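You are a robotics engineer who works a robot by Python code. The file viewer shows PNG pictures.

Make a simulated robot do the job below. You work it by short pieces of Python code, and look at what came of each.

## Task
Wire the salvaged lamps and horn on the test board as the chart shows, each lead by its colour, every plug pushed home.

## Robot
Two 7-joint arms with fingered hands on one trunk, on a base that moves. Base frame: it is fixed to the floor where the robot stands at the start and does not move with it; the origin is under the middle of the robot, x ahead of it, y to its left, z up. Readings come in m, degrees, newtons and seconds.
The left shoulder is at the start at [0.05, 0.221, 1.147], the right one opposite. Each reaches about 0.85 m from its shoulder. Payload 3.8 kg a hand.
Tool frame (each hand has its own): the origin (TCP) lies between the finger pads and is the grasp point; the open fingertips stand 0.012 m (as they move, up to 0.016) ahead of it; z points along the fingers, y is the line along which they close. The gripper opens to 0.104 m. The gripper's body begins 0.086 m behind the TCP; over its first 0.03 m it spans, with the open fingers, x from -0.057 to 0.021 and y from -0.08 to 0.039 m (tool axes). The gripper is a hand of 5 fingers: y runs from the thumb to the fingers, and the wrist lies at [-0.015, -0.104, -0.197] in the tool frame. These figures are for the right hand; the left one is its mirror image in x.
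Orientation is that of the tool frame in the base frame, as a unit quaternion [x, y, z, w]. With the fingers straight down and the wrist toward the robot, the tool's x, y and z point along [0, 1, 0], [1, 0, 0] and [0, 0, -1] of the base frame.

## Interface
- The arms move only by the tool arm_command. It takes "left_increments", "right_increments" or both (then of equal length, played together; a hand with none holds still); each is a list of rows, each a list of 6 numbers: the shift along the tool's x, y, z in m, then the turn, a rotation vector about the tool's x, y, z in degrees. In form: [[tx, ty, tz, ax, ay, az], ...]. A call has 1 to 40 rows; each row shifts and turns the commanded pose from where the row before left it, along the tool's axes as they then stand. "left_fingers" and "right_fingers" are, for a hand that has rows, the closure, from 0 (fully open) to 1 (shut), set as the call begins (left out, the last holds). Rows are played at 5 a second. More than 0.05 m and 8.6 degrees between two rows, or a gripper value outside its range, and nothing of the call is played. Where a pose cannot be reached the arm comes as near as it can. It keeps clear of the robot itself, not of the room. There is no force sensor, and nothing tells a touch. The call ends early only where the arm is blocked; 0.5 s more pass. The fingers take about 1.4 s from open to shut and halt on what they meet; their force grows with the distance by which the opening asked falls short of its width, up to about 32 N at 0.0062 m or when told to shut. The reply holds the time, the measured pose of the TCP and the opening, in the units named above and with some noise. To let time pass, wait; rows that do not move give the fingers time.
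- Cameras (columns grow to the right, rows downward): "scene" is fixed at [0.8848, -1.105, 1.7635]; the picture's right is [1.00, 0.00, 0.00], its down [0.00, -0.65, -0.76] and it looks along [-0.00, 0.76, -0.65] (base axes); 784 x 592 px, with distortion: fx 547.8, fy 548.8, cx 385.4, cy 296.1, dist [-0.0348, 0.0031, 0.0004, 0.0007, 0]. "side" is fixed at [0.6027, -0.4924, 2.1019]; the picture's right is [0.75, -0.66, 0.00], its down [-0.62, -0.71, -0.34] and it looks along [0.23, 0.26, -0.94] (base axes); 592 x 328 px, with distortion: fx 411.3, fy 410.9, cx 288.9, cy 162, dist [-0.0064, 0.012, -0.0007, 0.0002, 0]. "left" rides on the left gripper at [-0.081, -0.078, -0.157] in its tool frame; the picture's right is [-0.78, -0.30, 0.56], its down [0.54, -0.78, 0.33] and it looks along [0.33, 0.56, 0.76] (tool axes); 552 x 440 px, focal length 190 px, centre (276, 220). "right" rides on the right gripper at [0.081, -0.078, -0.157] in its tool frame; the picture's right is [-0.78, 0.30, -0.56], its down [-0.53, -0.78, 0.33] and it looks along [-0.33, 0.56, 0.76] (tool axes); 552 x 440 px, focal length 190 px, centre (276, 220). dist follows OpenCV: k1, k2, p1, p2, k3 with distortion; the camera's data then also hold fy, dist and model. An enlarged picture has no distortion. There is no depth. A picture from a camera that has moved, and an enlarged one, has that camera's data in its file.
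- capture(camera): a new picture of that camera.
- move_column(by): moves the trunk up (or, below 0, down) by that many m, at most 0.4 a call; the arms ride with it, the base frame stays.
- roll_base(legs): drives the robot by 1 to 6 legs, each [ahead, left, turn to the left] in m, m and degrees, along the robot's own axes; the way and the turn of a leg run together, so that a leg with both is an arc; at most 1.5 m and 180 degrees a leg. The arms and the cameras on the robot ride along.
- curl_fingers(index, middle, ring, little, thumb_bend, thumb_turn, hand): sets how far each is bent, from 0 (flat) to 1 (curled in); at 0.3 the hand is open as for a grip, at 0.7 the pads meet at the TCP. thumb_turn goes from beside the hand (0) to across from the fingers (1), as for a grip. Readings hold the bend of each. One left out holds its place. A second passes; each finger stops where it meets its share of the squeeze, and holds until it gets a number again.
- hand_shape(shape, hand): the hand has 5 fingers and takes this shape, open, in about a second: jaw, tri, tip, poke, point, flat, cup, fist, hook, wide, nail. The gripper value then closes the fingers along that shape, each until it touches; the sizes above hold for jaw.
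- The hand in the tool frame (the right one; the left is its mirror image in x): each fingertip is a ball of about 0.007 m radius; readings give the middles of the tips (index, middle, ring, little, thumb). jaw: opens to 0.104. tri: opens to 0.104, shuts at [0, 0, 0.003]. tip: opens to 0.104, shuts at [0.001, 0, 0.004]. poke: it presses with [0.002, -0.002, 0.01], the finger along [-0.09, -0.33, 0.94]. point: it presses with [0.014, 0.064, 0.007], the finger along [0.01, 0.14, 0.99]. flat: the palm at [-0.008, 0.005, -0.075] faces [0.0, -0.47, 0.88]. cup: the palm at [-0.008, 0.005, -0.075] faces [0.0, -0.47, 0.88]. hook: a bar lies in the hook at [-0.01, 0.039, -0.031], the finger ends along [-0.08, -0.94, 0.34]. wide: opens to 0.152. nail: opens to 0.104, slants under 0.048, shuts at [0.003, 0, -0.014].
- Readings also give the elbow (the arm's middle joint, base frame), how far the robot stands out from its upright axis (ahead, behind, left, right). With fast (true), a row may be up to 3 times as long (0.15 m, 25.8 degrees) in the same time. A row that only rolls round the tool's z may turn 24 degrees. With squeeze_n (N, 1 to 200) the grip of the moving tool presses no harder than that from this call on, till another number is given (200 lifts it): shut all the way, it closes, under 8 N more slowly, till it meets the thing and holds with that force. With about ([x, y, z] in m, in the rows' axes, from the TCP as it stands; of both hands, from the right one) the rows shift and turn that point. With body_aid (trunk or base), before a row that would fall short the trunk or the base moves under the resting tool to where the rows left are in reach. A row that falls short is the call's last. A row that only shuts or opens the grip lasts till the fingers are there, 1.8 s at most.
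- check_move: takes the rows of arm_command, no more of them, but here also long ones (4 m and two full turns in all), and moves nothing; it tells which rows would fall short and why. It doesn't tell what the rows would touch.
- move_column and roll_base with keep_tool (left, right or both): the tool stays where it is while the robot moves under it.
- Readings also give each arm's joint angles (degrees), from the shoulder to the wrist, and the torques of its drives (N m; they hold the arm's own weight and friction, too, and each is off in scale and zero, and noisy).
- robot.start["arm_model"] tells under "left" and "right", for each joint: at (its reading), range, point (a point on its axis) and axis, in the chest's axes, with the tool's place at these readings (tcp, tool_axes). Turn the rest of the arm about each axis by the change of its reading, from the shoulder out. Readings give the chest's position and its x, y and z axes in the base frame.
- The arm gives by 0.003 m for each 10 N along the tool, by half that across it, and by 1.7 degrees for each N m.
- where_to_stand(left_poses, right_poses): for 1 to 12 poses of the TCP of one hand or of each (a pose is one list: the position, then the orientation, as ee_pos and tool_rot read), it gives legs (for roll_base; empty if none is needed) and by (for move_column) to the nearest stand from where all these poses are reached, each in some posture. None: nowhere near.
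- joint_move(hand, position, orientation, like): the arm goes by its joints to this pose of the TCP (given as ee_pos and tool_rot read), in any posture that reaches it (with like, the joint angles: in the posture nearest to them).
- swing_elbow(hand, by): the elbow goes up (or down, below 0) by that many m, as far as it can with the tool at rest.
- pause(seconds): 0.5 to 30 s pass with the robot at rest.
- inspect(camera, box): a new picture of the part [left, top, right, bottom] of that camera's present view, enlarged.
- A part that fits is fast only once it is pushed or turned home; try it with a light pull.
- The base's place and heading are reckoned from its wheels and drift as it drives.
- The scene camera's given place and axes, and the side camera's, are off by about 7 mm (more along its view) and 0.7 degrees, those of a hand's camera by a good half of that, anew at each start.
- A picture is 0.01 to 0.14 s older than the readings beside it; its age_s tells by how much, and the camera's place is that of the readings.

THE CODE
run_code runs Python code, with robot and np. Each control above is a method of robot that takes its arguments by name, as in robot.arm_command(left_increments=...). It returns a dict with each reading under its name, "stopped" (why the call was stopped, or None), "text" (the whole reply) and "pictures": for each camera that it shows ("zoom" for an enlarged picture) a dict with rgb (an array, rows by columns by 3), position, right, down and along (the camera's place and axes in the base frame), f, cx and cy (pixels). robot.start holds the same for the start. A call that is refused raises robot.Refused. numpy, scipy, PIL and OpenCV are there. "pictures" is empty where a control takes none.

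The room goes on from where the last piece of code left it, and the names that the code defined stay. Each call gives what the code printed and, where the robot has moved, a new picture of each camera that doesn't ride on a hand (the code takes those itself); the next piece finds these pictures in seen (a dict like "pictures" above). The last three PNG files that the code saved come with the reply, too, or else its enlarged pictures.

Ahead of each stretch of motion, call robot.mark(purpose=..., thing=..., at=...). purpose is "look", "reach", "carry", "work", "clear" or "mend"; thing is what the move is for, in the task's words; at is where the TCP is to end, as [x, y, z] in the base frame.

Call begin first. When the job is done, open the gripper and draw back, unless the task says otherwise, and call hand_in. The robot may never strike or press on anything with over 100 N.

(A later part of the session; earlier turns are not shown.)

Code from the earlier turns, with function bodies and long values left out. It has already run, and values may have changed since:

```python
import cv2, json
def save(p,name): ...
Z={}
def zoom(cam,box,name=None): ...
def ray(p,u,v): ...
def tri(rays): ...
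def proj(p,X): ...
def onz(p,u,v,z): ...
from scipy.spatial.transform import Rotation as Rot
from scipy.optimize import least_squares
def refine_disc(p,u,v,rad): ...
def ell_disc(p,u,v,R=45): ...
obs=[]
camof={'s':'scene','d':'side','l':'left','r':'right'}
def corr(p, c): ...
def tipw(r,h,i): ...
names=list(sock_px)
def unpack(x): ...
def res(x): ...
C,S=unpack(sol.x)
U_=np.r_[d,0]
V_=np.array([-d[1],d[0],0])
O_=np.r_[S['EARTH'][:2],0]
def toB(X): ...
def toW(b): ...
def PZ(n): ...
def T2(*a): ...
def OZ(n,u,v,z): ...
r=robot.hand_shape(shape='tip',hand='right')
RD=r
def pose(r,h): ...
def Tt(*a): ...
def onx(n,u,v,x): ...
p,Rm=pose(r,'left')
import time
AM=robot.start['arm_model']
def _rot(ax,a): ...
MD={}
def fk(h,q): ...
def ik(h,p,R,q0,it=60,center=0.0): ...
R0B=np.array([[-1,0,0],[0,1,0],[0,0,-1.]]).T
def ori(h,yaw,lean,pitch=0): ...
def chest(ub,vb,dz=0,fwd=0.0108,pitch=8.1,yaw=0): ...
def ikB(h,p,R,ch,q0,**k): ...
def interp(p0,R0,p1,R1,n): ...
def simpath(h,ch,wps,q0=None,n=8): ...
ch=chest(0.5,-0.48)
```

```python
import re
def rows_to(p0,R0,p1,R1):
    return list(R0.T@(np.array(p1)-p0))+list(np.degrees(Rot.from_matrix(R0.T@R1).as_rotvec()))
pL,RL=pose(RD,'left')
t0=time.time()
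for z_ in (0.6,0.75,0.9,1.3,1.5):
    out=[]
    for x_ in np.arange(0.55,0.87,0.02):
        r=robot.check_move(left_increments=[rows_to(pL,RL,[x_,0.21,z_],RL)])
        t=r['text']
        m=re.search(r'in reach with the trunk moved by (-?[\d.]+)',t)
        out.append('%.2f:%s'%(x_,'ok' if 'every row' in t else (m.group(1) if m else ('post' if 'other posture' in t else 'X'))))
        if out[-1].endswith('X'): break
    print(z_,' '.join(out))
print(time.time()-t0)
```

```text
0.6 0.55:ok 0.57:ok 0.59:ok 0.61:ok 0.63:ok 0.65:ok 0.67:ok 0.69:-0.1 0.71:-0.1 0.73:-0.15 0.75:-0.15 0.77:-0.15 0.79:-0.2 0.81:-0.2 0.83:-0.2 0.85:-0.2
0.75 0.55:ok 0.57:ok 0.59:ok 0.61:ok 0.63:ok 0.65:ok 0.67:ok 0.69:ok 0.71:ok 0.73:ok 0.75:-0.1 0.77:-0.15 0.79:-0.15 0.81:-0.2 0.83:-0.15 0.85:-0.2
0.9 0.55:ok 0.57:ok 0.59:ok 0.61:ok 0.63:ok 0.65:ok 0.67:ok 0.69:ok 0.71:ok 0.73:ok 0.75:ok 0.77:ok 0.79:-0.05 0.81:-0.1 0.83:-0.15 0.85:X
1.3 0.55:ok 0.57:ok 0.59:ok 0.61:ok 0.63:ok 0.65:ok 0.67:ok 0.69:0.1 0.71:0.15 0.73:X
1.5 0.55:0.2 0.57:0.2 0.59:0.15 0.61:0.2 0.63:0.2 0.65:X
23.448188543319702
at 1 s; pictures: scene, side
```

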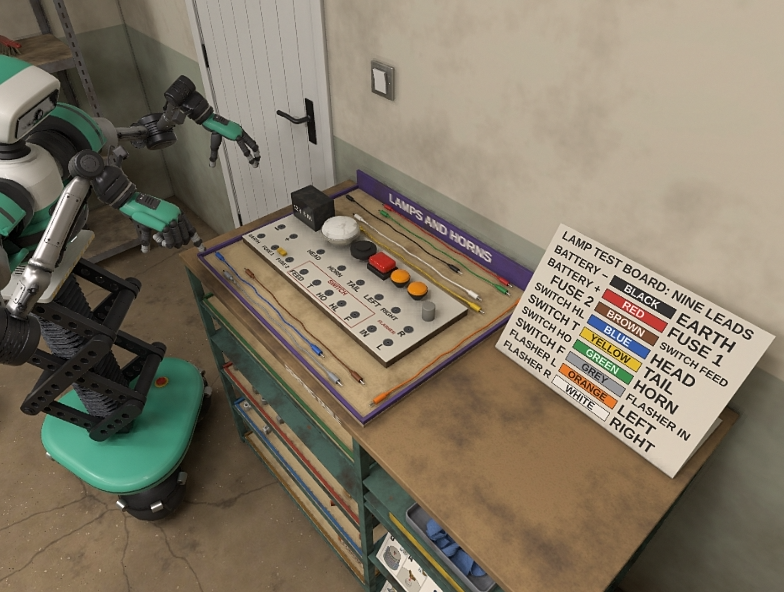

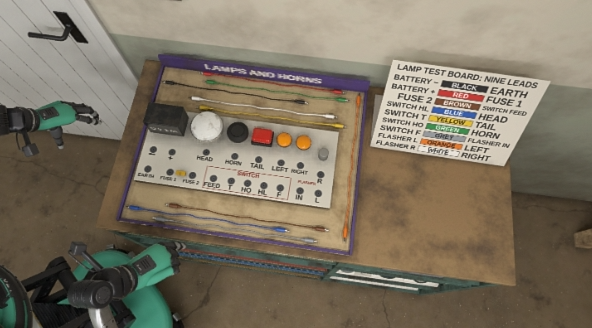

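```python
def chestz(ub,vb,dz,yaw=0):
    f=np.interp(dz,[-0.2,-0.15,-0.1,0,0.1,0.2],[0.11,0.075,0.04,0,-0.025,-0.04])
    return chest(ub,vb,dz,0.0108+f,8.1-60*dz,yaw)
def caps(a,b,ra,rb,n=5): return [np.r_[np.array(a)+(np.array(b)-np.array(a))*t,ra+(rb-ra)*t] for t in np.linspace(0,1,n)]
def hand_spheres(op=0.022):
    y=op/2+0.007; S_={}
    S_['idxtip']=[np.r_[0.001,y,0.004,0.007]]
    S_['thtip']=[np.r_[0.0,-y,0.003,0.007]]
    S_['idx']=caps([.002,y+.004,-.012],[.005,y*0.45+.022,-.036],.0085,.0095)+caps([.005,y*0.45+.022,-.036],[.012,.029,-.08],.0095,.01)
    S_['th']=caps([.001,-y-.003,-.016],[.003,-y*0.4-.02,-.046],.009,.011)+caps([.003,-y*0.4-.02,-.055],[.004,-.03,-.09],.015,.016)
    for nm,mcp,pip,dip,tip in [('mid',[-.007,.032,-.078],[-.014,.0375,-.0297],[-.011,.008,-.031],[-.009,-.002,-.043]),('ring',[-.026,.028,-.077],[-.031,.029,-.034],[-.027,.002,-.037],[-.025,-.008,-.05]),('lit',[-.047,.02,-.08],[-.046,.02,-.044],[-.039,-.002,-.043],[-.0366,-.009,-.055])]:
        S_[nm]=caps(mcp,pip,.01,.0095)+caps(pip,dip,.0095,.008)+caps(dip,tip,.008,.007,3)
    S_['palm']=caps([-.046,.015,-.085],[-.04,-.045,-.13],.012,.017,7)+caps([.01,.02,-.087],[.006,-.045,-.13],.013,.017,7)+caps([-.018,.02,-.087],[-.015,-.045,-.13],.013,.02,7)
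    S_['wrist']=caps([-.015,-.068,-.16],[-.015,-.104,-.197],.042,.048,4)
    S_['cam']=[np.r_[.085,-.086,-.17,.026]]
    return {k:np.array(v) for k,v in S_.items()}
ZT=0.8933; ZB=0.9146
BOX={'tray':([-.06,-.163,.8],[.641,.383,ZT]),'table':([-.12,-.197,.0],[1.12,.40,.885]),'board':([-.033,-.039,.8],[.5626,.208,ZB]),'bat':([-.024,.12,.8],[.085,.188,.99]),
 'wall':([-.06,.3745,.8],[.641,.383,.956]),'room':([-2,.43,0],[2,1,3]),'rimF':([-.06,-.163,.8],[.641,-.1545,.9015]),'rimL':([-.06,-.163,.8],[-.05,.38,.9015]),'rimR':([.6325,-.163,.8],[.641,.38,.9015]),
 'tail':([.298,.125,.8],[.36,.175,.948]),'fuse':([.09,-.006,.8],[.12,.007,.925]),'chart':([.665,.19,.8],[1.09,.36,1.15])}
CYL={'head':(.162,.15,.051,.966),'horn':(.253,.15,.035,.949),'indL':(.399,.149,.024,.95),'indR':(.458,.149,.024,.95),'flash':(.523,.12,.015,.949)}
def dist_env(P,extra={}):
    out={}
    for k,(a,b) in BOX.items():
        d=np.maximum(np.array(a)-P[:,:3],P[:,:3]-np.array(b)); out[k]=(np.linalg.norm(np.maximum(d,0),axis=1)+np.minimum(d.max(1),0)-P[:,3]).min()
    for k,(u,v,r_,zt) in {**CYL,**extra}.items():
        d=np.c_[np.hypot(P[:,0]-u,P[:,1]-v)-r_,P[:,2]-zt]; out[k]=(np.linalg.norm(np.maximum(d,0),axis=1)+np.minimum(d.max(1),0)-P[:,3]).min()
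    return out
def hand_pts(h,p,R,op=0.022):
    o={}
    for k,v in hand_spheres(op).items():
        v=v.copy()
        if h=='left': v[:,0]*=-1
        o[k]=np.c_[v[:,:3]@R.T+p,v[:,3]]
    return o
def clear(h,p,R,op=0.022,lim=0.015,extra={},arm=None):
    o=[]; H=hand_pts(h,np.array(p),R,op)
    if arm is not None: H['fore']=np.array(caps(arm[3],arm[5],.055,.042,8)); H['upper']=np.array(caps(arm[1],arm[3],.06,.055,6))
    for k,P in H.items():
        for e,d in dist_env(P,extra).items():
            if d<lim: o.append((round(d*1000),k,e))
    return sorted(o)
def show(h,lab,p,R,ch,q0,lim=0.012):
    q,ep,er,P=ikB(h,p,R,ch,q0,center=0.1)
    print(h,lab,q.round(0),'err %.3f'%(ep+er*.003),'elb',P[3].round(2),clear(h,p,R,arm=P,lim=lim)); return q
qg=[70,40,-60,100,50,-60,30]
for ub in (-0.05,0.05):
  print('ub',ub)
  ch=chestz(ub,-0.475,-0.1)
  for yaw in (0,-10):
    show('right','black %d'%yaw,[-0.014,0.313,0.9035],ori('right',yaw,-38),ch,qg)
  for yaw in (-10,-20):
    show('right','green %d'%yaw,[0.12,0.334,0.9035],ori('right',yaw,-38),ch,qg)
  show('right','white',[0.086,0.267,0.9035],ori('right',0,-38),ch,qg)
  for dz in (0,0.1):
    ch=chestz(ub,-0.475,dz)
    for yaw in (60,90):
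      for nm in ('EARTH','BAT-','HO'):
        s=toB(S[nm])+[0,0,0.016]
        show('right','dz%.1f %s %d'%(dz,nm,yaw),s,ori('right',yaw,52),ch,qg,0.005)
        show('left','dz%.1f %s %d'%(dz,nm,yaw),s,ori('left',-yaw,52),ch,qg,0.005)
```

```text
ub -0.05
right black 0 [ 90.  13. -50.  44.  70. -55.  31.] err 0.000 elb [ 0.22 -0.1   0.99] [(1, 'idxtip', 'tray'), (1, 'thtip', 'tray'), (7, 'lit', 'tray'), (8, 'ring', 'tray'), (9, 'idxtip', 'table'), (9, 'thtip', 'table')]
right black -10 [ 87.  16. -51.  55.  57. -55.  51.] err 0.000 elb [ 0.23 -0.11  0.98] [(1, 'idxtip', 'tray'), (1, 'thtip', 'tray'), (4, 'wrist', 'bat'), (7, 'lit', 'tray'), (8, 'ring', 'tray'), (9, 'idxtip', 'table'), (9, 'thtip', 'table')]
right green -10 [ 88.  23. -45.  44.  69. -56.  30.] err 0.000 elb [ 0.27 -0.11  0.99] [(-1, 'mid', 'wall'), (1, 'idxtip', 'tray'), (1, 'thtip', 'tray'), (5, 'idx', 'wall'), (7, 'lit', 'tray'), (8, 'ring', 'tray'), (9, 'idxtip', 'table'), (9, 'thtip', 'table'), (10, 'ring', 'wall')]
right green -20 [ 85.  26. -47.  55.  57. -55.  50.] err 0.000 elb [ 0.28 -0.12  0.97] [(1, 'idxtip', 'tray'), (1, 'thtip', 'tray'), (6, 'mid', 'wall'), (7, 'lit', 'tray'), (8, 'ring', 'tray'), (9, 'idx', 'wall'), (9, 'idxtip', 'table'), (9, 'thtip', 'table')]
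right white [ 81.  33. -46.  67.  75. -60.  33.] err 0.000 elb [ 0.31 -0.14  0.96] [(1, 'idxtip', 'tray'), (1, 'thtip', 'tray'), (6, 'fore', 'rimF'), (6, 'upper', 'rimF'), (7, 'lit', 'tray'), (8, 'ring', 'tray'), (9, 'idxtip', 'table'), (9, 'thtip', 'table')]
right dz0.0 EARTH 60 [ 70.  42. -81. 133.   9. -80.  12.] err 0.000 elb [ 0.34 -0.21  1.04] []
left dz0.0 EARTH 60 [ 80.  21. -91. 120.  12. -87.  21.] err 0.000 elb [-0.35 -0.15  1.06] []
right dz0.0 BAT- 60 [ 71.  39. -78. 121.  13. -72.   8.] err 0.000 elb [ 0.33 -0.2   1.04] []
left dz0.0 BAT- 60 [ 77.  20. -84. 109.  12. -78.  13.] err 0.000 elb [-0.34 -0.16  1.05] []
right dz0.0 HO 60 [ 57. 105. -70. 133.  24. -18.   2.] err 0.000 elb [ 0.46 -0.45  1.19] []
left dz0.0 HO 60 [ 75. -23. -83.  51.   3. -84.  16.] err 0.292 elb [-0.13 -0.19  1.05] []
right dz0.0 EARTH 90 [ 64.  59. -72. 134.  32. -42. -20.] err 0.000 elb [ 0.41 -0.28  1.06] []
left dz0.0 EARTH 90 [ 68.  38. -78. 126.  23. -54. -12.] err 0.000 elb [-0.43 -0.21  1.03] []
right dz0.0 BAT- 90 [ 69.  53. -73. 121.  41. -38. -30.] err 0.000 elb [ 0.39 -0.25  1.06] []
left dz0.0 BAT- 90 [ 72.  35. -77. 113.  31. -47. -19.] err 0.000 elb [-0.41 -0.19  1.04] []
right dz0.0 HO 90 [ 109.  104. -114.  116.  133.  -34. -127.] err 0.000 elb [ 0.46 -0.47  1.13] []
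left dz0.0 HO 90 [ 81. -23. -90.  64.  22. -52.  -1.] err 0.024 elb [-0.13 -0.18  1.07] []
right dz0.1 EARTH 60 [ 48.  39. -81. 120.  -7. -67.  12.] err 0.000 elb [ 0.33 -0.27  1.08] []
left dz0.1 EARTH 60 [ 52.  20. -84. 107.  -8. -75.  13.] err 0.000 elb [-0.34 -0.23  1.07] []
right dz0.1 BAT- 60 [ 53.  35. -79. 108.  -1. -60.  10.] err 0.000 elb [ 0.32 -0.25  1.1 ] []
left dz0.1 BAT- 60 [ 56.  17. -83.  96.  -2. -66.  12.] err 0.000 elb [-0.33 -0.21  1.09] []
right dz0.1 HO 60 [ 38.  90. -71. 120. -14. -18.  31.] err 0.000 elb [ 0.46 -0.43  1.23] []
left dz0.1 HO 60 [ 53. -23. -80.  37. -15. -70.  15.] err 0.331 elb [-0.13 -0.25  1.09] []
right dz0.1 EARTH 90 [ 48.  54. -77. 120.  17. -30. -18.] err 0.000 elb [ 0.39 -0.3   1.12] []
left dz0.1 EARTH 90 [ 52.  35. -81. 113.  10. -41. -12.] err 0.000 elb [-0.42 -0.25  1.09] []
right dz0.1 BAT- 90 [ 55.  48. -79. 107.  30. -25. -28.] err 0.000 elb [ 0.37 -0.27  1.13] []
left dz0.1 BAT- 90 [ 57.  31. -81. 100.  20. -34. -19.] err 0.000 elb [-0.4  -0.23  1.1 ] []
right dz0.1 HO 90 [ -16.   53.   13.  103.  103.  -49. -125.] err 0.000 elb [ 0.41 -0.48  1.08] []
left dz0.1 HO 90 [ 54. -23. -80.  48.   1. -40. -11.] err 0.094 elb [-0.13 -0.24  1.1 ] []
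ub 0.05
right black 0 [ 96.  -0. -59.  31.  72. -49.  36.] err 0.000 elb [ 0.24 -0.09  1.02] [(1, 'idxtip', 'tray'), (1, 'thtip', 'tray'), (7, 'lit', 'tray'), (8, 'ring', 'tray'), (9, 'idxtip', 'table'), (9, 'thtip', 'table')]
right black -10 [ 93.   3. -60.  44.  55. -50.  59.] err 0.000 elb [ 0.26 -0.1   1.  ] [(1, 'idxtip', 'tray'), (1, 'thtip', 'tray'), (4, 'wrist', 'bat'), (7, 'lit', 'tray'), (8, 'ring', 'tray'), (9, 'idxtip', 'table'), (9, 'thtip', 'table')]
right green -10 [ 89.  15. -49.  45.  61. -53.  42.] err 0.000 elb [ 0.32 -0.1   0.99] [(-1, 'mid', 'wall'), (1, 'idxtip', 'tray'), (1, 'thtip', 'tray'), (5, 'idx', 'wall'), (7, 'lit', 'tray'), (8, 'ring', 'tray'), (9, 'idxtip', 'table'), (9, 'thtip', 'table'), (10, 'ring', 'wall')]
right green -20 [ 87.  16. -50.  54.  48. -55.  61.] err 0.000 elb [ 0.33 -0.11  0.98] [(1, 'idxtip', 'tray'), (1, 'thtip', 'tray'), (6, 'mid', 'wall'), (7, 'lit', 'tray'), (8, 'ring', 'tray'), (9, 'idx', 'wall'), (9, 'idxtip', 'table'), (9, 'thtip', 'table')]
right white [ 83.  23. -50.  67.  65. -58.  44.] err 0.000 elb [ 0.36 -0.12  0.96] [(1, 'idxtip', 'tray'), (1, 'thtip', 'tray'), (7, 'lit', 'tray'), (8, 'ring', 'tray'), (9, 'idxtip', 'table'), (9, 'thtip', 'table'), (12, 'fore', 'tray'), (12, 'upper', 'tray')]
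right dz0.0 EARTH 60 [ 80.  21. -91. 120.  12. -87.  21.] err 0.000 elb [ 0.35 -0.15  1.06] []
left dz0.0 EARTH 60 [ 70.  42. -81. 133.   9. -80.  12.] err 0.000 elb [-0.34 -0.21  1.04] []
right dz0.0 BAT- 60 [ 77.  20. -84. 109.  12. -78.  13.] err 0.000 elb [ 0.34 -0.16  1.05] []
left dz0.0 BAT- 60 [ 71.  39. -78. 121.  13. -72.   8.] err 0.000 elb [-0.33 -0.2   1.04] []
right dz0.0 HO 60 [ 56.  90. -66. 141.  17. -40.   7.] err 0.000 elb [ 0.56 -0.4   1.14] []
left dz0.0 HO 60 [ 79. -21. -90.  74.  11. -83.  19.] err 0.000 elb [-0.04 -0.18  1.06] []
right dz0.0 EARTH 90 [ 68.  38. -78. 126.  23. -54. -12.] err 0.000 elb [ 0.43 -0.21  1.03] []
left dz0.0 EARTH 90 [ 64.  59. -72. 134.  32. -42. -20.] err 0.000 elb [-0.41 -0.28  1.06] []
right dz0.0 BAT- 90 [ 72.  35. -77. 113.  31. -47. -19.] err 0.000 elb [ 0.41 -0.19  1.04] []
left dz0.0 BAT- 90 [ 69.  53. -73. 121.  42. -38. -30.] err 0.000 elb [-0.39 -0.25  1.06] []
right dz0.0 HO 90 [  66.   96.  -75.  129.  113.  -17. -100.] err 0.000 elb [ 0.56 -0.42  1.16] []
left dz0.0 HO 90 [ 78.  -3. -87.  92.  18. -59.  -2.] err 0.000 elb [-0.12 -0.15  1.05] []
right dz0.1 EARTH 60 [ 51.  20. -85. 107.  -8. -75.  13.] err 0.000 elb [ 0.34 -0.23  1.07] []
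left dz0.1 EARTH 60 [ 48.  39. -81. 120.  -7. -67.  12.] err 0.000 elb [-0.33 -0.27  1.08] []
right dz0.1 BAT- 60 [ 56.  17. -83.  96.  -2. -66.  12.] err 0.000 elb [ 0.33 -0.21  1.09] []
left dz0.1 BAT- 60 [ 53.  35. -79. 108.  -1. -60.  10.] err 0.000 elb [-0.32 -0.25  1.1 ] []
right dz0.1 HO 60 [ 39.  78. -70. 126.  -5. -36.  17.] err 0.000 elb [ 0.55 -0.39  1.19] []
left dz0.1 HO 60 [ 55. -23. -88.  59.  -7. -70.  17.] err 0.001 elb [-0.03 -0.24  1.1 ] []
right dz0.1 EARTH 90 [ 52.  35. -81. 113.  10. -41. -12.] err 0.000 elb [ 0.42 -0.25  1.09] []
left dz0.1 EARTH 90 [ 48.  54. -77. 120.  17. -30. -18.] err 0.000 elb [-0.39 -0.3   1.12] []
right dz0.1 BAT- 90 [ 57.  31. -81. 100.  20. -34. -19.] err 0.000 elb [ 0.4  -0.23  1.1 ] []
left dz0.1 BAT- 90 [ 55.  48. -79. 107.  30. -25. -28.] err 0.000 elb [-0.37 -0.27  1.13] []
right dz0.1 HO 90 [  11.   80.  -37.  115.  113.  -13. -114.] err 0.000 elb [ 0.56 -0.42  1.19] []
left dz0.1 HO 90 [ 57.  -5. -87.  78.   6. -47.  -5.] err 0.000 elb [-0.12 -0.21  1.09] []
at 1 s; pictures: none, as the robot has not moved
```

```python
z=zoom('right',[0,300,160,440],'r4')
z=zoom('left',[410,300,552,440],'l4')
z=zoom('scene',[0,180,270,420],'s16')
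```

```text
at 1 s; pictures: r4.png, l4.png, s16.png
```

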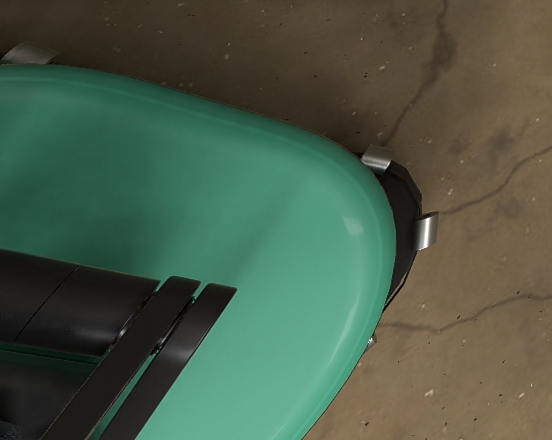

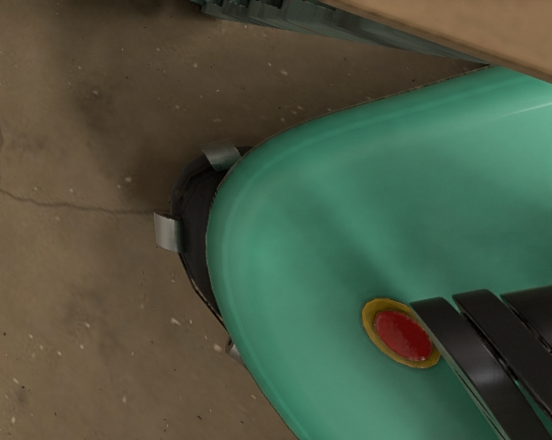

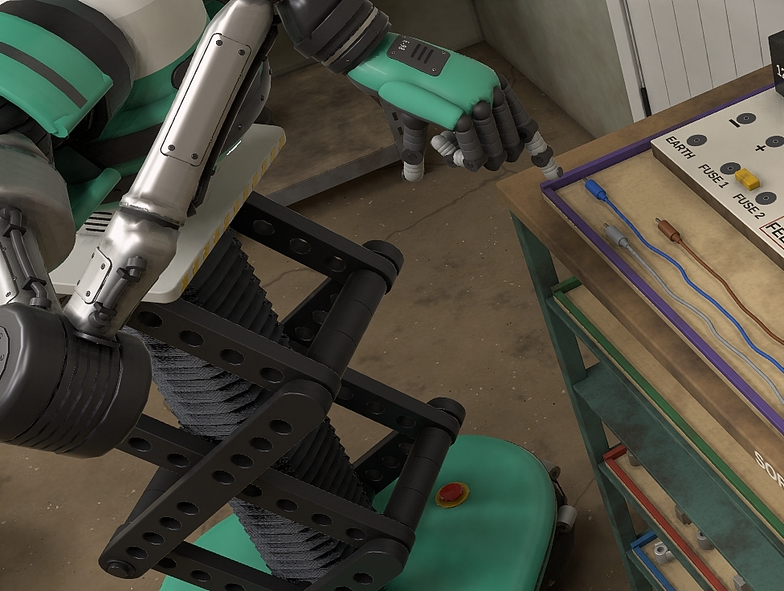

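```python
def TW(*a):
    x,e=tri([ray(PZ(n),u,v) for n,u,v in a]); return x,round(max(e)*1000,1)
print('button',TW(('l4',402,335),('s16',453,492)))
print('left roller',TW(('l4',222,153),('s16',566,515)))
for z_ in (0.2,0.24):
    print(z_,[onz(PZ('r4'),u,v,z_)[:2] for u,v in [(60,66),(200,95),(300,128),(370,170),(395,240)]],[onz(PZ('l4'),u,v,z_)[:2] for u,v in [(480,68),(350,105),(260,145),(207,240)]])
print('rollers',onz(PZ('r4'),377,148,0.12),onz(PZ('l4'),222,143,0.12))
# symmetric pairs: knee bar ends & plate corners
def symm(n,a,b):
    o,d1=ray(PZ(n),*a); _,d2=ray(PZ(n),*b)
    f=lambda t:(o+d1*t[0])*[1,-1,1]-(o+d2*t[1])
    s=least_squares(f,[1.5,1.5]); return o+d1*s.x[0],s.fun
print('upper knee',symm('s16',(312,395),(383,255)))
print('lower knee',symm('s16',(385,558),(447,410)))
print('plate',symm('s16',(172,298),(283,130)))
print('shelf front',[toB(onz(PZ('l4'),u,v,0.0)) for u,v in [(200,5),(300,28),(400,50),(480,65)]])
```

```text
button (array([0.0863, 0.1355, 0.2743]), np.float64(0.2))
left roller (array([0.22  , 0.1727, 0.174 ]), np.float64(1.2))
0.2 [array([0.2222, 0.1404]), array([0.2317, 0.0201]), array([ 0.2287, -0.0852]), array([ 0.2096, -0.1774]), array([ 0.1549, -0.2452])] [array([ 0.233 , -0.0736]), array([0.2339, 0.0395]), array([0.223 , 0.1355]), array([0.159 , 0.2378])]
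0.24 [array([0.228 , 0.1303]), array([0.2371, 0.0145]), array([ 0.2342, -0.0868]), array([ 0.2159, -0.1756]), array([ 0.1632, -0.2409])] [array([ 0.2391, -0.0639]), array([0.24  , 0.0446]), array([0.2295, 0.1368]), array([0.1681, 0.2351])]
rollers [ 0.22   -0.1733  0.12  ] [0.2213 0.1667 0.12  ]
upper knee (array([ 0.1412, -0.1157,  0.7388]), array([ 0.0027,  0.    , -0.002 ]))
lower knee (array([ 0.1348, -0.1223,  0.4611]), array([ 0.0004,  0.    , -0.0002]))
plate (array([ 0.0712, -0.1411,  0.9031]), array([ 0.0033,  0.    , -0.0031]))
shelf front [array([-0.1086, -0.1584,  0.    ]), array([-0.087 , -0.2591,  0.    ]), array([-0.0671, -0.3463,  0.    ]), array([-0.05  , -0.4076, -0.    ])]
at 1 s; pictures: none, as the robot has not moved
```

```python
RBW=np.array([U_,V_,[0,0,1.]]).T   # board axes in base frame
def leg_to(r,ub,vb,yaw=0):
    x,y,hd=r['robot x, y, heading']; T=toW([ub,vb,0]); hd1=np.degrees(np.arctan2(V_[1],V_[0]))+yaw
    th=np.radians(hd1-hd); d=Rot.from_euler('z',-hd,degrees=True).apply(T-[x,y,0])[:2]
    if abs(th)>1e-3:
        A=np.array([[np.sin(th),-(1-np.cos(th))],[1-np.cos(th),np.sin(th)]])/th; d=np.linalg.solve(A,d)
    return [float(d[0]),float(d[1]),float(hd1-hd)]
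leg=leg_to(RD,-0.02,-0.468); print(leg)
robot.mark(purpose='reach',thing='black lead (stand before the board)',at=list(toW([0.19,-0.02,1.106])))
r=robot.roll_base(legs=[leg]); RD=r; print(r['text'])
print(toB(r['robot x, y, heading'][:2]+[0]))
```

```text
[0.10957462297436736, -0.23881484439109943, 40.59999724962383]
clock: 7.3
left_ee_pos: [0.3957, 0.3077, 1.0504]
left_tool_rot: [0.467, 0.884, 0.0, -0.001]
left_opening: 0.1037
left_shape: jaw
left_bend: [0.3, 0.3, 0.3, 0.3, 0.3, 0.97]
left_fingertips: [[-0.0056, 0.0578, 0.003], [0.0112, 0.0586, 0.0037], [0.0279, 0.0601, -0.0009], [0.0427, 0.0571, -0.0187], [0.0002, -0.06, 0.0019]]
left_joint angles: [54.2, 57.5, -20.4, 126.6, 58.6, -101.7, 41.9]
left_joint torques: [13.63, 5.03, 6.13, 2.86, -0.61, 0.69, -0.11]
left_elbow: [0.0469, 0.3248, 1.0533]
right_ee_pos: [0.6402, -0.0809, 1.1054]
right_tool_rot: [0.466, 0.885, 0.0, 0.0]
right_opening: 0.104
right_shape: tip
right_bend: [0.3, 0.93, 0.95, 0.96, 0.3, 0.97]
right_fingertips: [[-0.0005, 0.0577, 0.0028], [-0.0094, -0.0041, -0.0469], [-0.025, -0.0063, -0.054], [-0.0363, -0.0077, -0.0619], [-0.0003, -0.0605, 0.0022]]
right_joint angles: [77.2, 57.7, -36.2, 126.4, -112.0, 105.8, -128.2]
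right_joint torques: [10.84, 2.12, 6.06, -0.35, -0.58, -0.42, 0.07]
right_elbow: [0.5882, -0.4182, 1.1089]
trunk travel left (down, up): [-0.225, 0.231]
robot x, y, heading: [0.1523, -0.164, 34.4]
stands out: [0.545, 0.384, 0.542, 0.537]
chest position: [0.1586, -0.1572, 1.1527]
chest axes: [[0.8169, 0.5592, -0.141], [-0.5649, 0.8252, 0.0], [0.1164, 0.0797, 0.99]]
stopped in leg 1: the robot was blocked (the scanner: something stands in the base's way); the commanded pose is now the measured one
[-0.0536 -0.4734  0.    ]
at 7 s; pictures: scene, side
```

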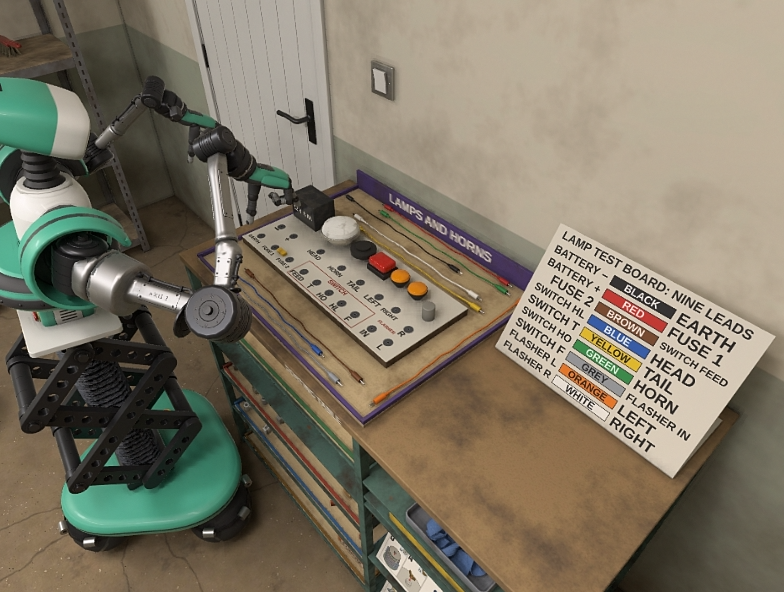

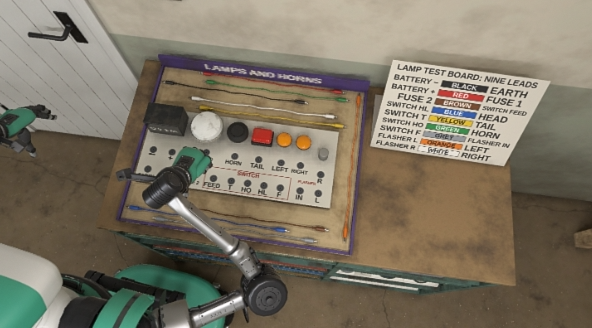

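```python
from scipy.ndimage import map_coordinates
REG0=np.array([O_[0],O_[1],0.0,np.arctan2(U_[1],U_[0])])
REG=REG0.copy()
SB={k:toB(S[k]) for k in names}
def regRT(g): return Rot.from_euler('z',g[3]).as_matrix(),np.array(g[:3])
def w2b(X,g=None):
    R,t=regRT(REG if g is None else g); return R.T@(np.array(X)-t)
def b2w(X,g=None):
    R,t=regRT(REG if g is None else g); return R@np.array(X)+t
def camB(p,name,g=None,c=None):
    q=corr(p,C[name] if c is None else c); g=REG0 if name in('scene','side') else (REG if g is None else g)
    R,t=regRT(g); q['position']=R.T@(q['position']-t)
    for k in('right','down','along'): q[k]=R.T@q[k]
    return q
def poseB(h,r=None):
    p,R=pose(RD if r is None else r,h); Rg,t=regRT(REG); return Rg.T@(p-t),Rg.T@R
WH={'scene':(784,592),'side':(592,328),'left':(552,440),'right':(552,440)}
def full(cam):
    if cam in('scene','side'): return robot.start['pictures'][cam]
    return robot.capture(camera=cam)['pictures'][cam]
def look(cam,X,mag=6,name=None,fp=None):
    fp=fp or full(cam); u,v=proj(camB(fp,cam),X); W,H=WH[cam]
    if cam=='scene':
        x,y=(u-fp['cx'])/fp['f'],(v-fp['cy'])/fp['f']; k=1-0.0348*(x*x+y*y); u,v=fp['cx']+fp['f']*x*k,fp['cy']+fp['f']*y*k
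    w,h=W/mag,H/mag; l=float(np.clip(u-w/2,0,W-w)); t=float(np.clip(v-h/2,0,H-h))
    z=robot.inspect(camera=cam,box=[int(l),int(t),int(l+w),int(t+h)])['pictures']['zoom']; z['cam']=cam
    if name: Z[name]=z; save(z,name+'.png')
    return z
def rectify(z,cb,X,half=0.02,res=0.0002):
    n=int(2*half/res)+1; a=np.linspace(-half,half,n); uu,vv=np.meshgrid(a,-a)
    P=np.stack([X[0]+uu,X[1]+vv,np.full_like(uu,X[2])],-1)-cb['position']; d=P@cb['along']
    U=cb['cx']+cb['f']*(P@cb['right'])/d-0.5; V=cb['cy']+cb['f']*(P@cb['down'])/d-0.5
    ok=(d>0)&(U>0)&(V>0)&(U<z['rgb'].shape[1]-1)&(V<z['rgb'].shape[0]-1)
    return cv2.remap(z['rgb'],U.astype(np.float32),V.astype(np.float32),cv2.INTER_LINEAR),ok
RD_=0.01145
def find_disc(z,cb,X,search=0.012):
    res=0.0002; half=search+0.016
    im,ok=rectify(z,cb,X,half,res); g=cv2.cvtColor(im,cv2.COLOR_RGB2GRAY).astype(np.float32)
    n=int(0.0145/res); yy,xx=np.mgrid[-n:n+1,-n:n+1]; rr=np.hypot(xx,yy)*res
    T=np.where(rr<RD_,0.0,1.0).astype(np.float32); M=((rr<0.0140)&(rr>0.004)).astype(np.float32)
    sc=cv2.matchTemplate(g,T,cv2.TM_CCOEFF_NORMED,mask=M); sc[~np.isfinite(sc)]=0
    _,mx,_,loc=cv2.minMaxLoc(sc); c=np.array(loc,float)+n
    for it in range(2):
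        pts=[]
        for a in np.linspace(0,2*np.pi,90,endpoint=False):
            r_=np.arange(RD_-0.002,RD_+0.002,0.00005)/res; xs,ys=c[0]+r_*np.cos(a),c[1]+r_*np.sin(a)
            if map_coordinates(ok.astype(np.float32),[ys[[0,-1]],xs[[0,-1]]],order=0).min()<1: continue
            val=map_coordinates(g,[ys,xs],order=1); lo,hi=np.median(val[:12]),np.median(val[-12:])
            if hi<lo*1.5+5: continue
            th=(lo+hi)/2; j=np.argmax(val>th)
            if j==0: continue
            f=(th-val[j-1])/(val[j]-val[j-1]); r1=r_[j-1]+f*(r_[j]-r_[j-1]); pts.append([c[0]+r1*np.cos(a),c[1]+r1*np.sin(a)])
        if len(pts)<30: return None
        pts=np.array(pts); s=least_squares(lambda x:np.hypot(*(pts-x[:2]).T)-x[2],[c[0],c[1],RD_/res],loss='cauchy',f_scale=0.7); c=s.x[:2]
    inl=(np.abs(s.fun)<1.5).sum(); N=(g.shape[0]-1)/2
    Y=np.array([X[0]+(c[0]-N)*res,X[1]-(c[1]-N)*res,X[2]])
    return Y,mx,inl,s.x[2]*res
HOBS=[]   # (station, hand, picture meta, socket, pixel)
STN=1
def scan_socks(h,search=0.012,which=None,verbose=True,keep=True):
    fp=full(h); cb=camB(fp,h); out=[]
    for k in (which or names):
        X=SB[k]; d=X-cb['position']
        if d@cb['along']<0.03 or np.linalg.norm(d)>0.6 or -d[2]/np.linalg.norm(d)<0.2: continue
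        u,v=proj(cb,X)
        if not(8<u<544 and 8<v<432): continue
        size=cb['f']*2*(search+0.016)/(d@cb['along'])*np.linalg.norm(d)/(d@cb['along'])
        z=look(h,X,float(np.clip(400/size,2,6)),fp=fp); zb=camB(z,h); f=find_disc(z,zb,X,search)
        if f is None or f[1]<0.75 or f[2]<50: 
            continue
        px=proj(zb,f[0]); meta={a:b for a,b in z.items() if a!='rgb'}
        out.append((STN,h,meta,k,px,RD['clock']))
        if verbose: print(h,k,((f[0]-X)*1000)[:2].round(1),'sc %.2f n %d r %.2f'%(f[1],f[2],f[3]*1000))
    if keep: HOBS.extend(out)
    return out
o=scan_socks('right',0.02)+scan_socks('left',0.02)
save(full('right'),'a.png'); save(full('left'),'b.png')
z=zoom('scene',[150,380,330,560],'s17')
```

```text
right BAT- [8.  2.4] sc 0.93 n 90 r 11.15
right BAT+ [8.  1.6] sc 0.92 n 90 r 11.07
right EARTH [7.1 2.3] sc 0.96 n 90 r 11.22
right FUSE1 [7.2 1.4] sc 0.95 n 90 r 11.15
right FUSE2 [7.1 0.4] sc 0.94 n 90 r 11.14
right HEAD [8.2 0.1] sc 0.92 n 90 r 11.06
right FEED [ 7.  -0.5] sc 0.95 n 90 r 11.13
right T [ 6.9 -1.2] sc 0.93 n 90 r 11.13
right HORN [ 8.1 -1.1] sc 0.92 n 90 r 11.05
right HO [ 6.8 -1.9] sc 0.94 n 90 r 11.13
right TAIL [ 7.9 -2.1] sc 0.92 n 90 r 11.03
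left BAT- [5.6 2.3] sc 0.91 n 88 r 11.06
left BAT+ [5.2 1.6] sc 0.90 n 90 r 10.98
left EARTH [4.6 2.7] sc 0.94 n 90 r 11.12
at 7 s; pictures: a.png, b.png, s17.png
```

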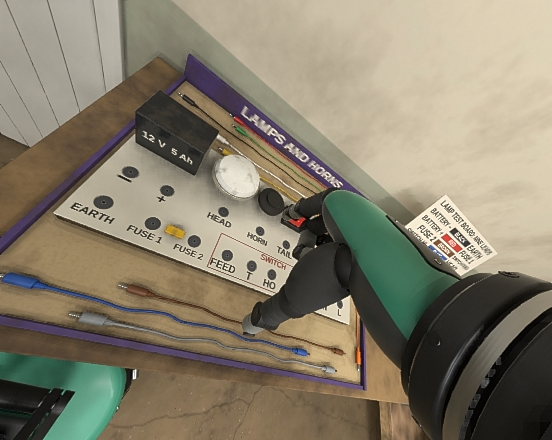

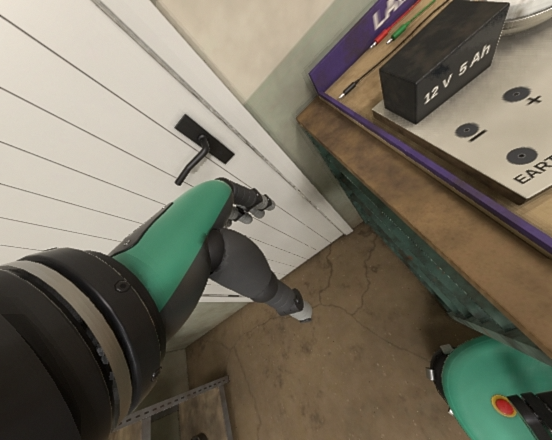

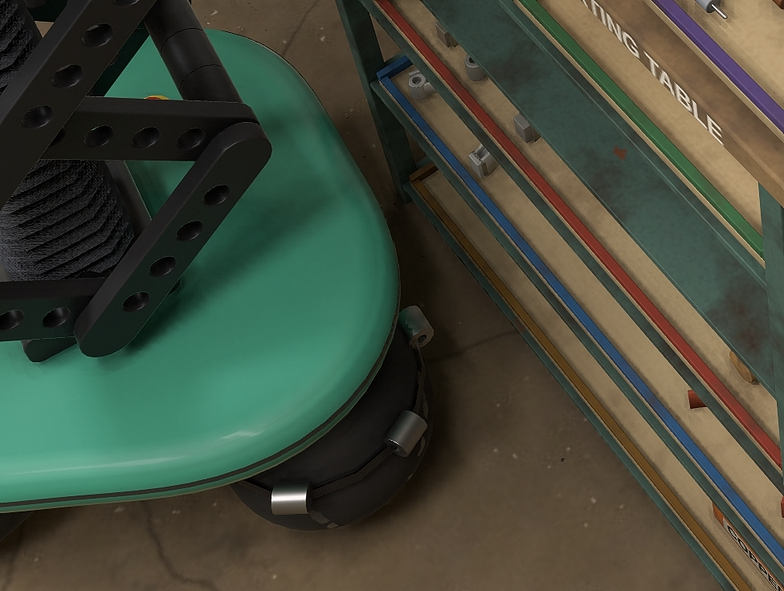

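```python
for k,n,u,v in obs:
    if n[0] in 'lr': HOBS.append((0,camof[n[0]],{a:b for a,b in Z[n].items() if a!='rgb'},k,np.array([u,v]),0.0))
REGS={0:REG0.copy(),1:REG0.copy()}
SB0={k:v.copy() for k,v in SB.items()}
SC=1.0
EXTRA=[]   # extra residual functions of (C)
def solve_reg(verbose=True,fix_he=False,only=None):
    global REG,SC
    OB=[o for o in HOBS if only is None or o[0] in only]
    stn=sorted(set(o[0] for o in OB)); shots=sorted(set((o[1],o[5]) for o in OB))
    grp={s:[o for o in OB if (o[1],o[5])==s] for s in shots}
    pre={}
    for s,g in grp.items():
        m=g[0][2]; M=np.array([m['right'],m['down'],m['along']],float).T; a,_,b=np.linalg.svd(M)
        xy=np.array([[(o[4][0]-o[2]['cx'])/o[2]['f'],(o[4][1]-o[2]['cy'])/o[2]['f']] for o in g])
        pre[s]=(np.array(m['position'],float),a@b,xy,np.array([SB0[o[3]] for o in g]),g[0][0])
    Cf=np.r_[C['left'],C['right']]
    def f(x):
        r=[]; he=Cf if fix_he else x[:12]; sc=SC if fix_he else 1+x[12]
        for i,s in enumerate(shots):
            pos,M,xy,X,k=pre[s]; c=he[:6] if s[0]=='left' else he[6:12]; nu=x[14+4*len(stn)+6*i:20+4*len(stn)+6*i]
            c=c+nu; g=x[14+4*stn.index(k):18+4*stn.index(k)]
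            Xs=(X-[.26,.03,ZB])*sc+[.26,.03,ZB]
            Xw=Xs@Rot.from_euler('z',g[3]).as_matrix().T+g[:3]+[0,0,x[13]]
            d=(Xw-pos-M@c[:3])@(M@Rot.from_rotvec(c[3:]).as_matrix())
            r.append(((d[:,:2]/d[:,2:]-xy)/(0.00012/np.linalg.norm(d,axis=1)[:,None]+0.0003)).ravel()); r.append(nu/np.r_[[.00015]*3,[np.radians(.05)]*3])
        sg=np.r_[.0025,.0025,.0035,[np.radians(.28)]*3]
        r+=[x[:6]/sg,x[6:12]/sg,[x[12]/.004,(x[13]-(DZ if fix_he else 0))/(.0003 if fix_he else .003)],x[16:14+4*len(stn):4]/.0003]
        if not fix_he:
            for e in EXTRA: r.append(e({'left':x[:6],'right':x[6:12]}))
        return np.concatenate(r)
    x0=np.r_[C['left'],C['right'],SC-1,0,np.concatenate([REGS[k]*[1,1,0,1] for k in stn]),np.zeros(6*len(shots))]
    s=least_squares(f,x0,x_scale=1e-3,loss='soft_l1',f_scale=2.0); x=s.x
    if not fix_he:
        C['left'],C['right']=x[:6],x[6:12]; SC=1+x[12]; globals()['DZ']=x[13]
    for i,k in enumerate(stn): REGS[k]=x[14+4*i:18+4*i]+[0,0,x[13],0]
    REG=REGS[STN].copy()
    for k in names: SB[k]=(SB0[k]-[.26,.03,ZB])*SC+[.26,.03,ZB]
    if verbose:
        sd=np.sqrt(np.diag(np.linalg.inv(s.jac.T@s.jac)))
        print('rms %.2f scale %.4f+-%.4f dz %.4f+-%.4f'%(np.sqrt(np.mean(s.fun**2)),SC,sd[12],x[13],sd[13]))
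        for h,j in(('left',0),('right',6)): print(h,(C[h][:3]*1e3).round(1),np.degrees(C[h][3:]).round(2),'sd',(sd[j:j+3]*1e3).round(1))
        print('REG',REG,'robot',w2b(RD['robot x, y, heading'][:2]+[0]),RD['robot x, y, heading'][2]-np.degrees(REG[3])-90)
DZ=0
solve_reg()
def chestB(r=None):
    r=r or RD; Rg,t=regRT(REG); a,_,b=np.linalg.svd(np.array(r['chest axes']).T); return Rg.T@(np.array(r['chest position'])-t),Rg.T@a@b
ub,vb,_=w2b(RD['robot x, y, heading'][:2]+[0]); yawb=RD['robot x, y, heading'][2]-np.degrees(REG[3])-90
for dz in (0,-0.05,-0.1,-0.13):
    ch=chestz(ub,vb,dz,yawb)
    for yaw in (0,-8): show('right','dz %.2f black %d'%(dz,yaw),[-0.014,0.313,0.9035],ori('right',yaw,-38),ch,qg,0.006)
    show('right','dz %.2f green'%dz,[0.12,0.334,0.9035],ori('right',-20,-38),ch,qg,0.006)
```

```text
rms 0.42 scale 0.9990+-0.0037 dz -0.0004+-0.0020
left [-0.   3.1 -1.9] [-0.24  0.04  0.35] sd [1.9 2.2 2.2]
right [ 2.  -1.6  3.1] [0.19 0.19 0.12] sd [2.1 2.  2.2]
REG [ 0.5518  0.0985 -0.0006 -0.8762] robot [-0.054  -0.475   0.0006] -5.398021069180388
right dz 0.00 black 0 [ 87. -10. -62.   2.  99. -41.  -1.] err 0.048 elb [ 0.12 -0.16  1.11] [(1, 'idxtip', 'tray'), (1, 'thtip', 'tray')]
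right dz 0.00 black -8 [ 89. -14. -64.   2.  98. -36.   5.] err 0.084 elb [ 0.1  -0.16  1.11] [(1, 'idxtip', 'tray'), (1, 'thtip', 'tray')]
right dz 0.00 green [ 89.  -3. -59.   2.  89. -34.  12.] err 0.044 elb [ 0.16 -0.15  1.12] [(1, 'idxtip', 'tray'), (1, 'thtip', 'tray'), (6, 'mid', 'wall')]
right dz -0.05 black 0 [ 90.   1. -63.  26.  86. -45.  19.] err 0.025 elb [ 0.18 -0.14  1.05] [(1, 'idxtip', 'tray'), (1, 'thtip', 'tray')]
right dz -0.05 black -8 [ 93.  -6. -57.  13.  78. -42.  22.] err 0.000 elb [ 0.14 -0.14  1.07] [(1, 'idxtip', 'tray'), (1, 'thtip', 'tray')]
right dz -0.05 green [ 89.   7. -48.  23.  65. -44.  31.] err 0.000 elb [ 0.21 -0.14  1.05] [(1, 'idxtip', 'tray'), (1, 'thtip', 'tray'), (6, 'mid', 'wall')]
right dz -0.10 black 0 [ 97.   0. -54.  25.  78. -52.  21.] err 0.000 elb [ 0.18 -0.11  1.02] [(1, 'idxtip', 'tray'), (1, 'thtip', 'tray')]
right dz -0.10 black -8 [ 92.   5. -55.  41.  65. -51.  42.] err 0.000 elb [ 0.21 -0.12  1.  ] [(1, 'idxtip', 'tray'), (1, 'thtip', 'tray')]
right dz -0.10 green [ 90.  16. -49.  43.  59. -53.  44.] err 0.000 elb [ 0.26 -0.13  0.99] [(1, 'idxtip', 'tray'), (1, 'thtip', 'tray'), (6, 'mid', 'wall')]
right dz -0.13 black 0 [ 96.   7. -53.  43.  72. -57.  33.] err 0.000 elb [ 0.22 -0.1   0.98] [(1, 'idxtip', 'tray'), (1, 'thtip', 'tray')]
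right dz -0.13 black -8 [ 93.  10. -54.  52.  61. -57.  49.] err 0.000 elb [ 0.23 -0.1   0.97] [(1, 'idxtip', 'tray'), (1, 'thtip', 'tray')]
right dz -0.13 green [ 91.  20. -49.  54.  57. -58.  51.] err 0.000 elb [ 0.28 -0.12  0.96] [(1, 'idxtip', 'tray'), (1, 'thtip', 'tray'), (6, 'mid', 'wall')]
at 7 s; pictures: none, as the robot has not moved
```

```python
ch=chestB()
P1=np.array([-0.01,0.21,1.13]); R1=ori('right',-4,-38)
q1=show('right','pre',P1,R1,ch,qg)
q0=np.array(RD['right_joint angles'])
for t in np.linspace(0,1,11):
    q=q0+(q1-q0)*t; pp,RR,P,A=fk('right',q); p=ch[1]@pp+ch[0]; R=ch[1]@RR; PB=(ch[1]@P.T).T+ch[0]
    H=np.vstack(list(hand_pts('right',p,R,0.1).values()))
    print(round(t,1),p.round(2),'z',R[:,2].round(2),'minz %.3f'%(H[:,2]-H[:,3]).min(),'maxv %.2f'%(H[:,1]+H[:,3]).max(),'elb',PB[3].round(2))
print(poseB('left')[0])
```

```text
right pre [ 92.  16. -54.  62.  69. -66.  50.] err 0.000 elb [ 0.26 -0.17  1.14] []
0.0 [ 0.2  -0.05  1.11] z [-0.  0. -1.] minz 1.096 maxv 0.02 elb [ 0.42 -0.3   1.11]
0.1 [ 0.09 -0.04  1.13] z [-0.53 -0.12 -0.84] minz 1.115 maxv 0.03 elb [ 0.41 -0.28  1.11]
0.2 [ 0.01 -0.05  1.21] z [-0.89 -0.27 -0.37] minz 1.167 maxv 0.02 elb [ 0.4  -0.27  1.11]
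0.3 [-0.02 -0.03  1.31] z [-0.93 -0.26  0.26] minz 1.229 maxv 0.03 elb [ 0.38 -0.25  1.11]
0.4 [-0.01  0.01  1.39] z [-0.66 -0.02  0.75] minz 1.260 maxv 0.09 elb [ 0.37 -0.23  1.11]
0.5 [0.03 0.09 1.44] z [-0.27  0.41  0.87] minz 1.257 maxv 0.12 elb [ 0.35 -0.22  1.11]
0.6 [0.07 0.17 1.43] z [0.02 0.82 0.58] minz 1.216 maxv 0.19 elb [ 0.33 -0.21  1.12]
0.7 [0.09 0.24 1.36] z [0.08 1.   0.03] minz 1.209 maxv 0.25 elb [ 0.31 -0.19  1.12]
0.8 [0.08 0.27 1.27] z [-0.09  0.86 -0.5 ] minz 1.218 maxv 0.31 elb [ 0.3  -0.18  1.12]
0.9 [0.04 0.26 1.19] z [-0.37  0.49 -0.79] minz 1.148 maxv 0.32 elb [ 0.28 -0.17  1.13]
1.0 [-0.01  0.21  1.13] z [-0.61  0.04 -0.79] minz 1.120 maxv 0.28 elb [ 0.26 -0.17  1.14]
[-0.2606  0.014   1.051 ]
at 7 s; pictures: none, as the robot has not moved
```

```python
def poseW(p,R):
    Rg,t=regRT(REG); return list(map(float,Rg@np.array(p)+t)),list(map(float,Rot.from_matrix(Rg@R).as_quat()))
def mark(purpose,thing,p): robot.mark(purpose=purpose,thing=thing,at=[round(float(a),4) for a in b2w(p)])
def status(h):
    p,R=poseB(h); print(h,'p',p.round(4),'q',RD[h+'_joint angles'],'elb',w2b(RD[h+'_elbow']).round(3),'op',RD[h+'_opening'],'tips',RD[h+'_fingertips'][0],RD[h+'_fingertips'][4],'stop',RD['stopped'])
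mark('reach','black lead, left plug',[-0.014,0.313,0.9035])
pw,qw=poseW(P1,R1)
RD=robot.joint_move(hand='right',position=pw,orientation=qw,like=list(map(float,q1))); status('right')
if not RD['stopped']:
    RD=robot.move_column(by=-0.1); status('right'); status('left'); print(RD['text'])
o=scan_socks('right',0.008)
save(full('right'),'a.png')
```

```text
right p [-0.0098  0.2103  1.1294] q [97.5, 19.4, -63.9, 62.7, 76.9, -61.7, 52.1] elb [ 0.266 -0.168  1.159] op 0.104 tips [-0.0005, 0.0577, 0.0028] [-0.0003, -0.0605, 0.0022] stop None
right p [-0.0093  0.2091  1.0314] q [90.1, 12.1, -34.5, 75.6, 52.5, -80.7, 52.3] elb [ 0.243 -0.127  0.978] op 0.104 tips [-0.0005, 0.0577, 0.0028] [-0.0003, -0.0605, 0.0022] stop None
left p [-0.2606  0.0138  0.953 ] q [58.6, 57.9, -11.8, 133.6, 62.2, -107.6, 44.2] elb [-0.501 -0.215  0.935] op 0.1037 tips [-0.0056, 0.0578, 0.003] [0.0002, -0.06, 0.0019] stop None
clock: 13.9
left_ee_pos: [0.3956, 0.3076, 0.9524]
left_tool_rot: [0.466, 0.885, 0.001, 0.0]
left_opening: 0.1037
left_shape: jaw
left_bend: [0.3, 0.3, 0.3, 0.3, 0.3, 0.97]
left_fingertips: [[-0.0056, 0.0578, 0.003], [0.0112, 0.0586, 0.0037], [0.0279, 0.0601, -0.0009], [0.0427, 0.0571, -0.0187], [0.0002, -0.06, 0.0019]]
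left_joint angles: [58.6, 57.9, -11.8, 133.6, 62.2, -107.6, 44.2]
left_joint torques: [11.79, 4.94, 5.1, 1.33, -0.75, 0.74, -0.16]
left_elbow: [0.0663, 0.346, 0.9347]
right_ee_pos: [0.7065, 0.2395, 1.0308]
right_tool_rot: [0.431, 0.842, 0.149, -0.288]
right_opening: 0.104
right_shape: tip
right_bend: [0.3, 0.93, 0.95, 0.96, 0.3, 0.97]
right_fingertips: [[-0.0005, 0.0577, 0.0028], [-0.0094, -0.0041, -0.0469], [-0.025, -0.0063, -0.054], [-0.0363, -0.0077, -0.0619], [-0.0003, -0.0605, 0.0022]]
right_joint angles: [90.1, 12.1, -34.5, 75.6, 52.5, -80.7, 52.3]
right_joint torques: [17.26, -0.02, 4.74, 3.67, 0.04, 1.08, 0.0]
right_elbow: [0.6102, -0.1694, 0.9776]
trunk travel left (down, up): [-0.125, 0.331]
robot x, y, heading: [0.1522, -0.164, 34.4]
stands out: [0.754, 0.384, 0.545, 0.359]
chest position: [0.1922, -0.1334, 1.0423]
chest axes: [[0.7916, 0.5419, -0.2822], [-0.5649, 0.8252, 0.0], [0.2328, 0.1594, 0.9594]]
at 14 s; pictures: scene, side, a.png
```

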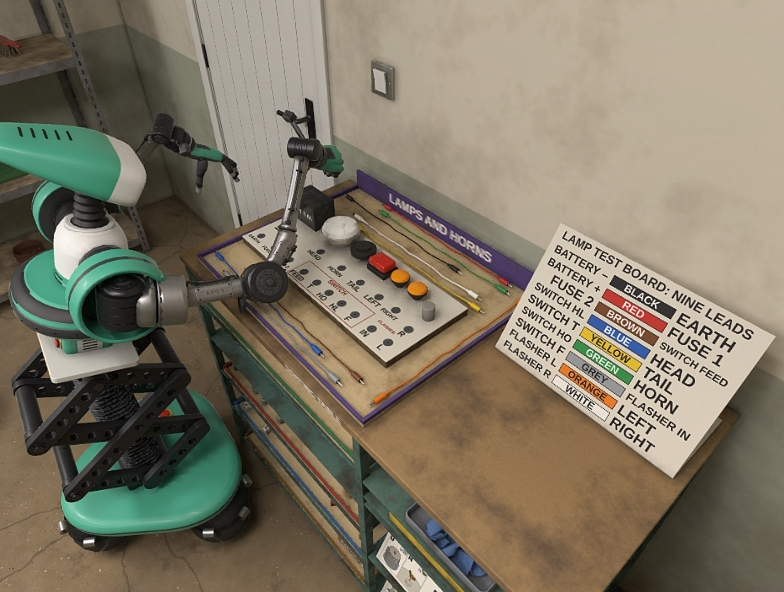

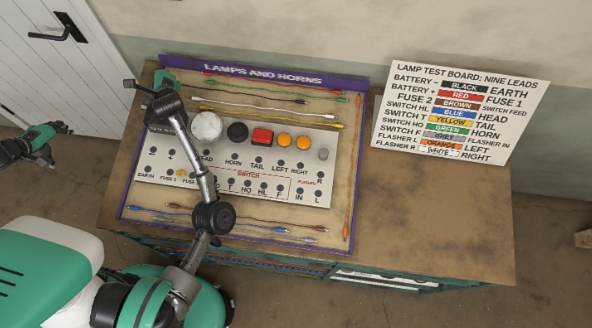

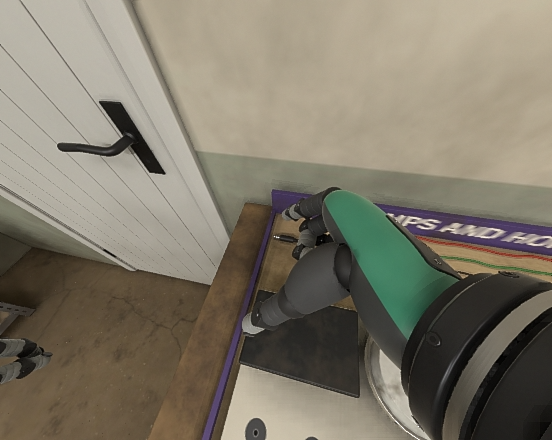

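```python
z=look('scene',[0.24,-0.127,0.95],4,'s18')
z=look('side',[0.24,-0.127,0.95],3,'d18')
z=look('right',[-0.014,0.313,0.9],5,'r5')
```

```text
at 14 s; pictures: s18.png, d18.png, r5.png
```

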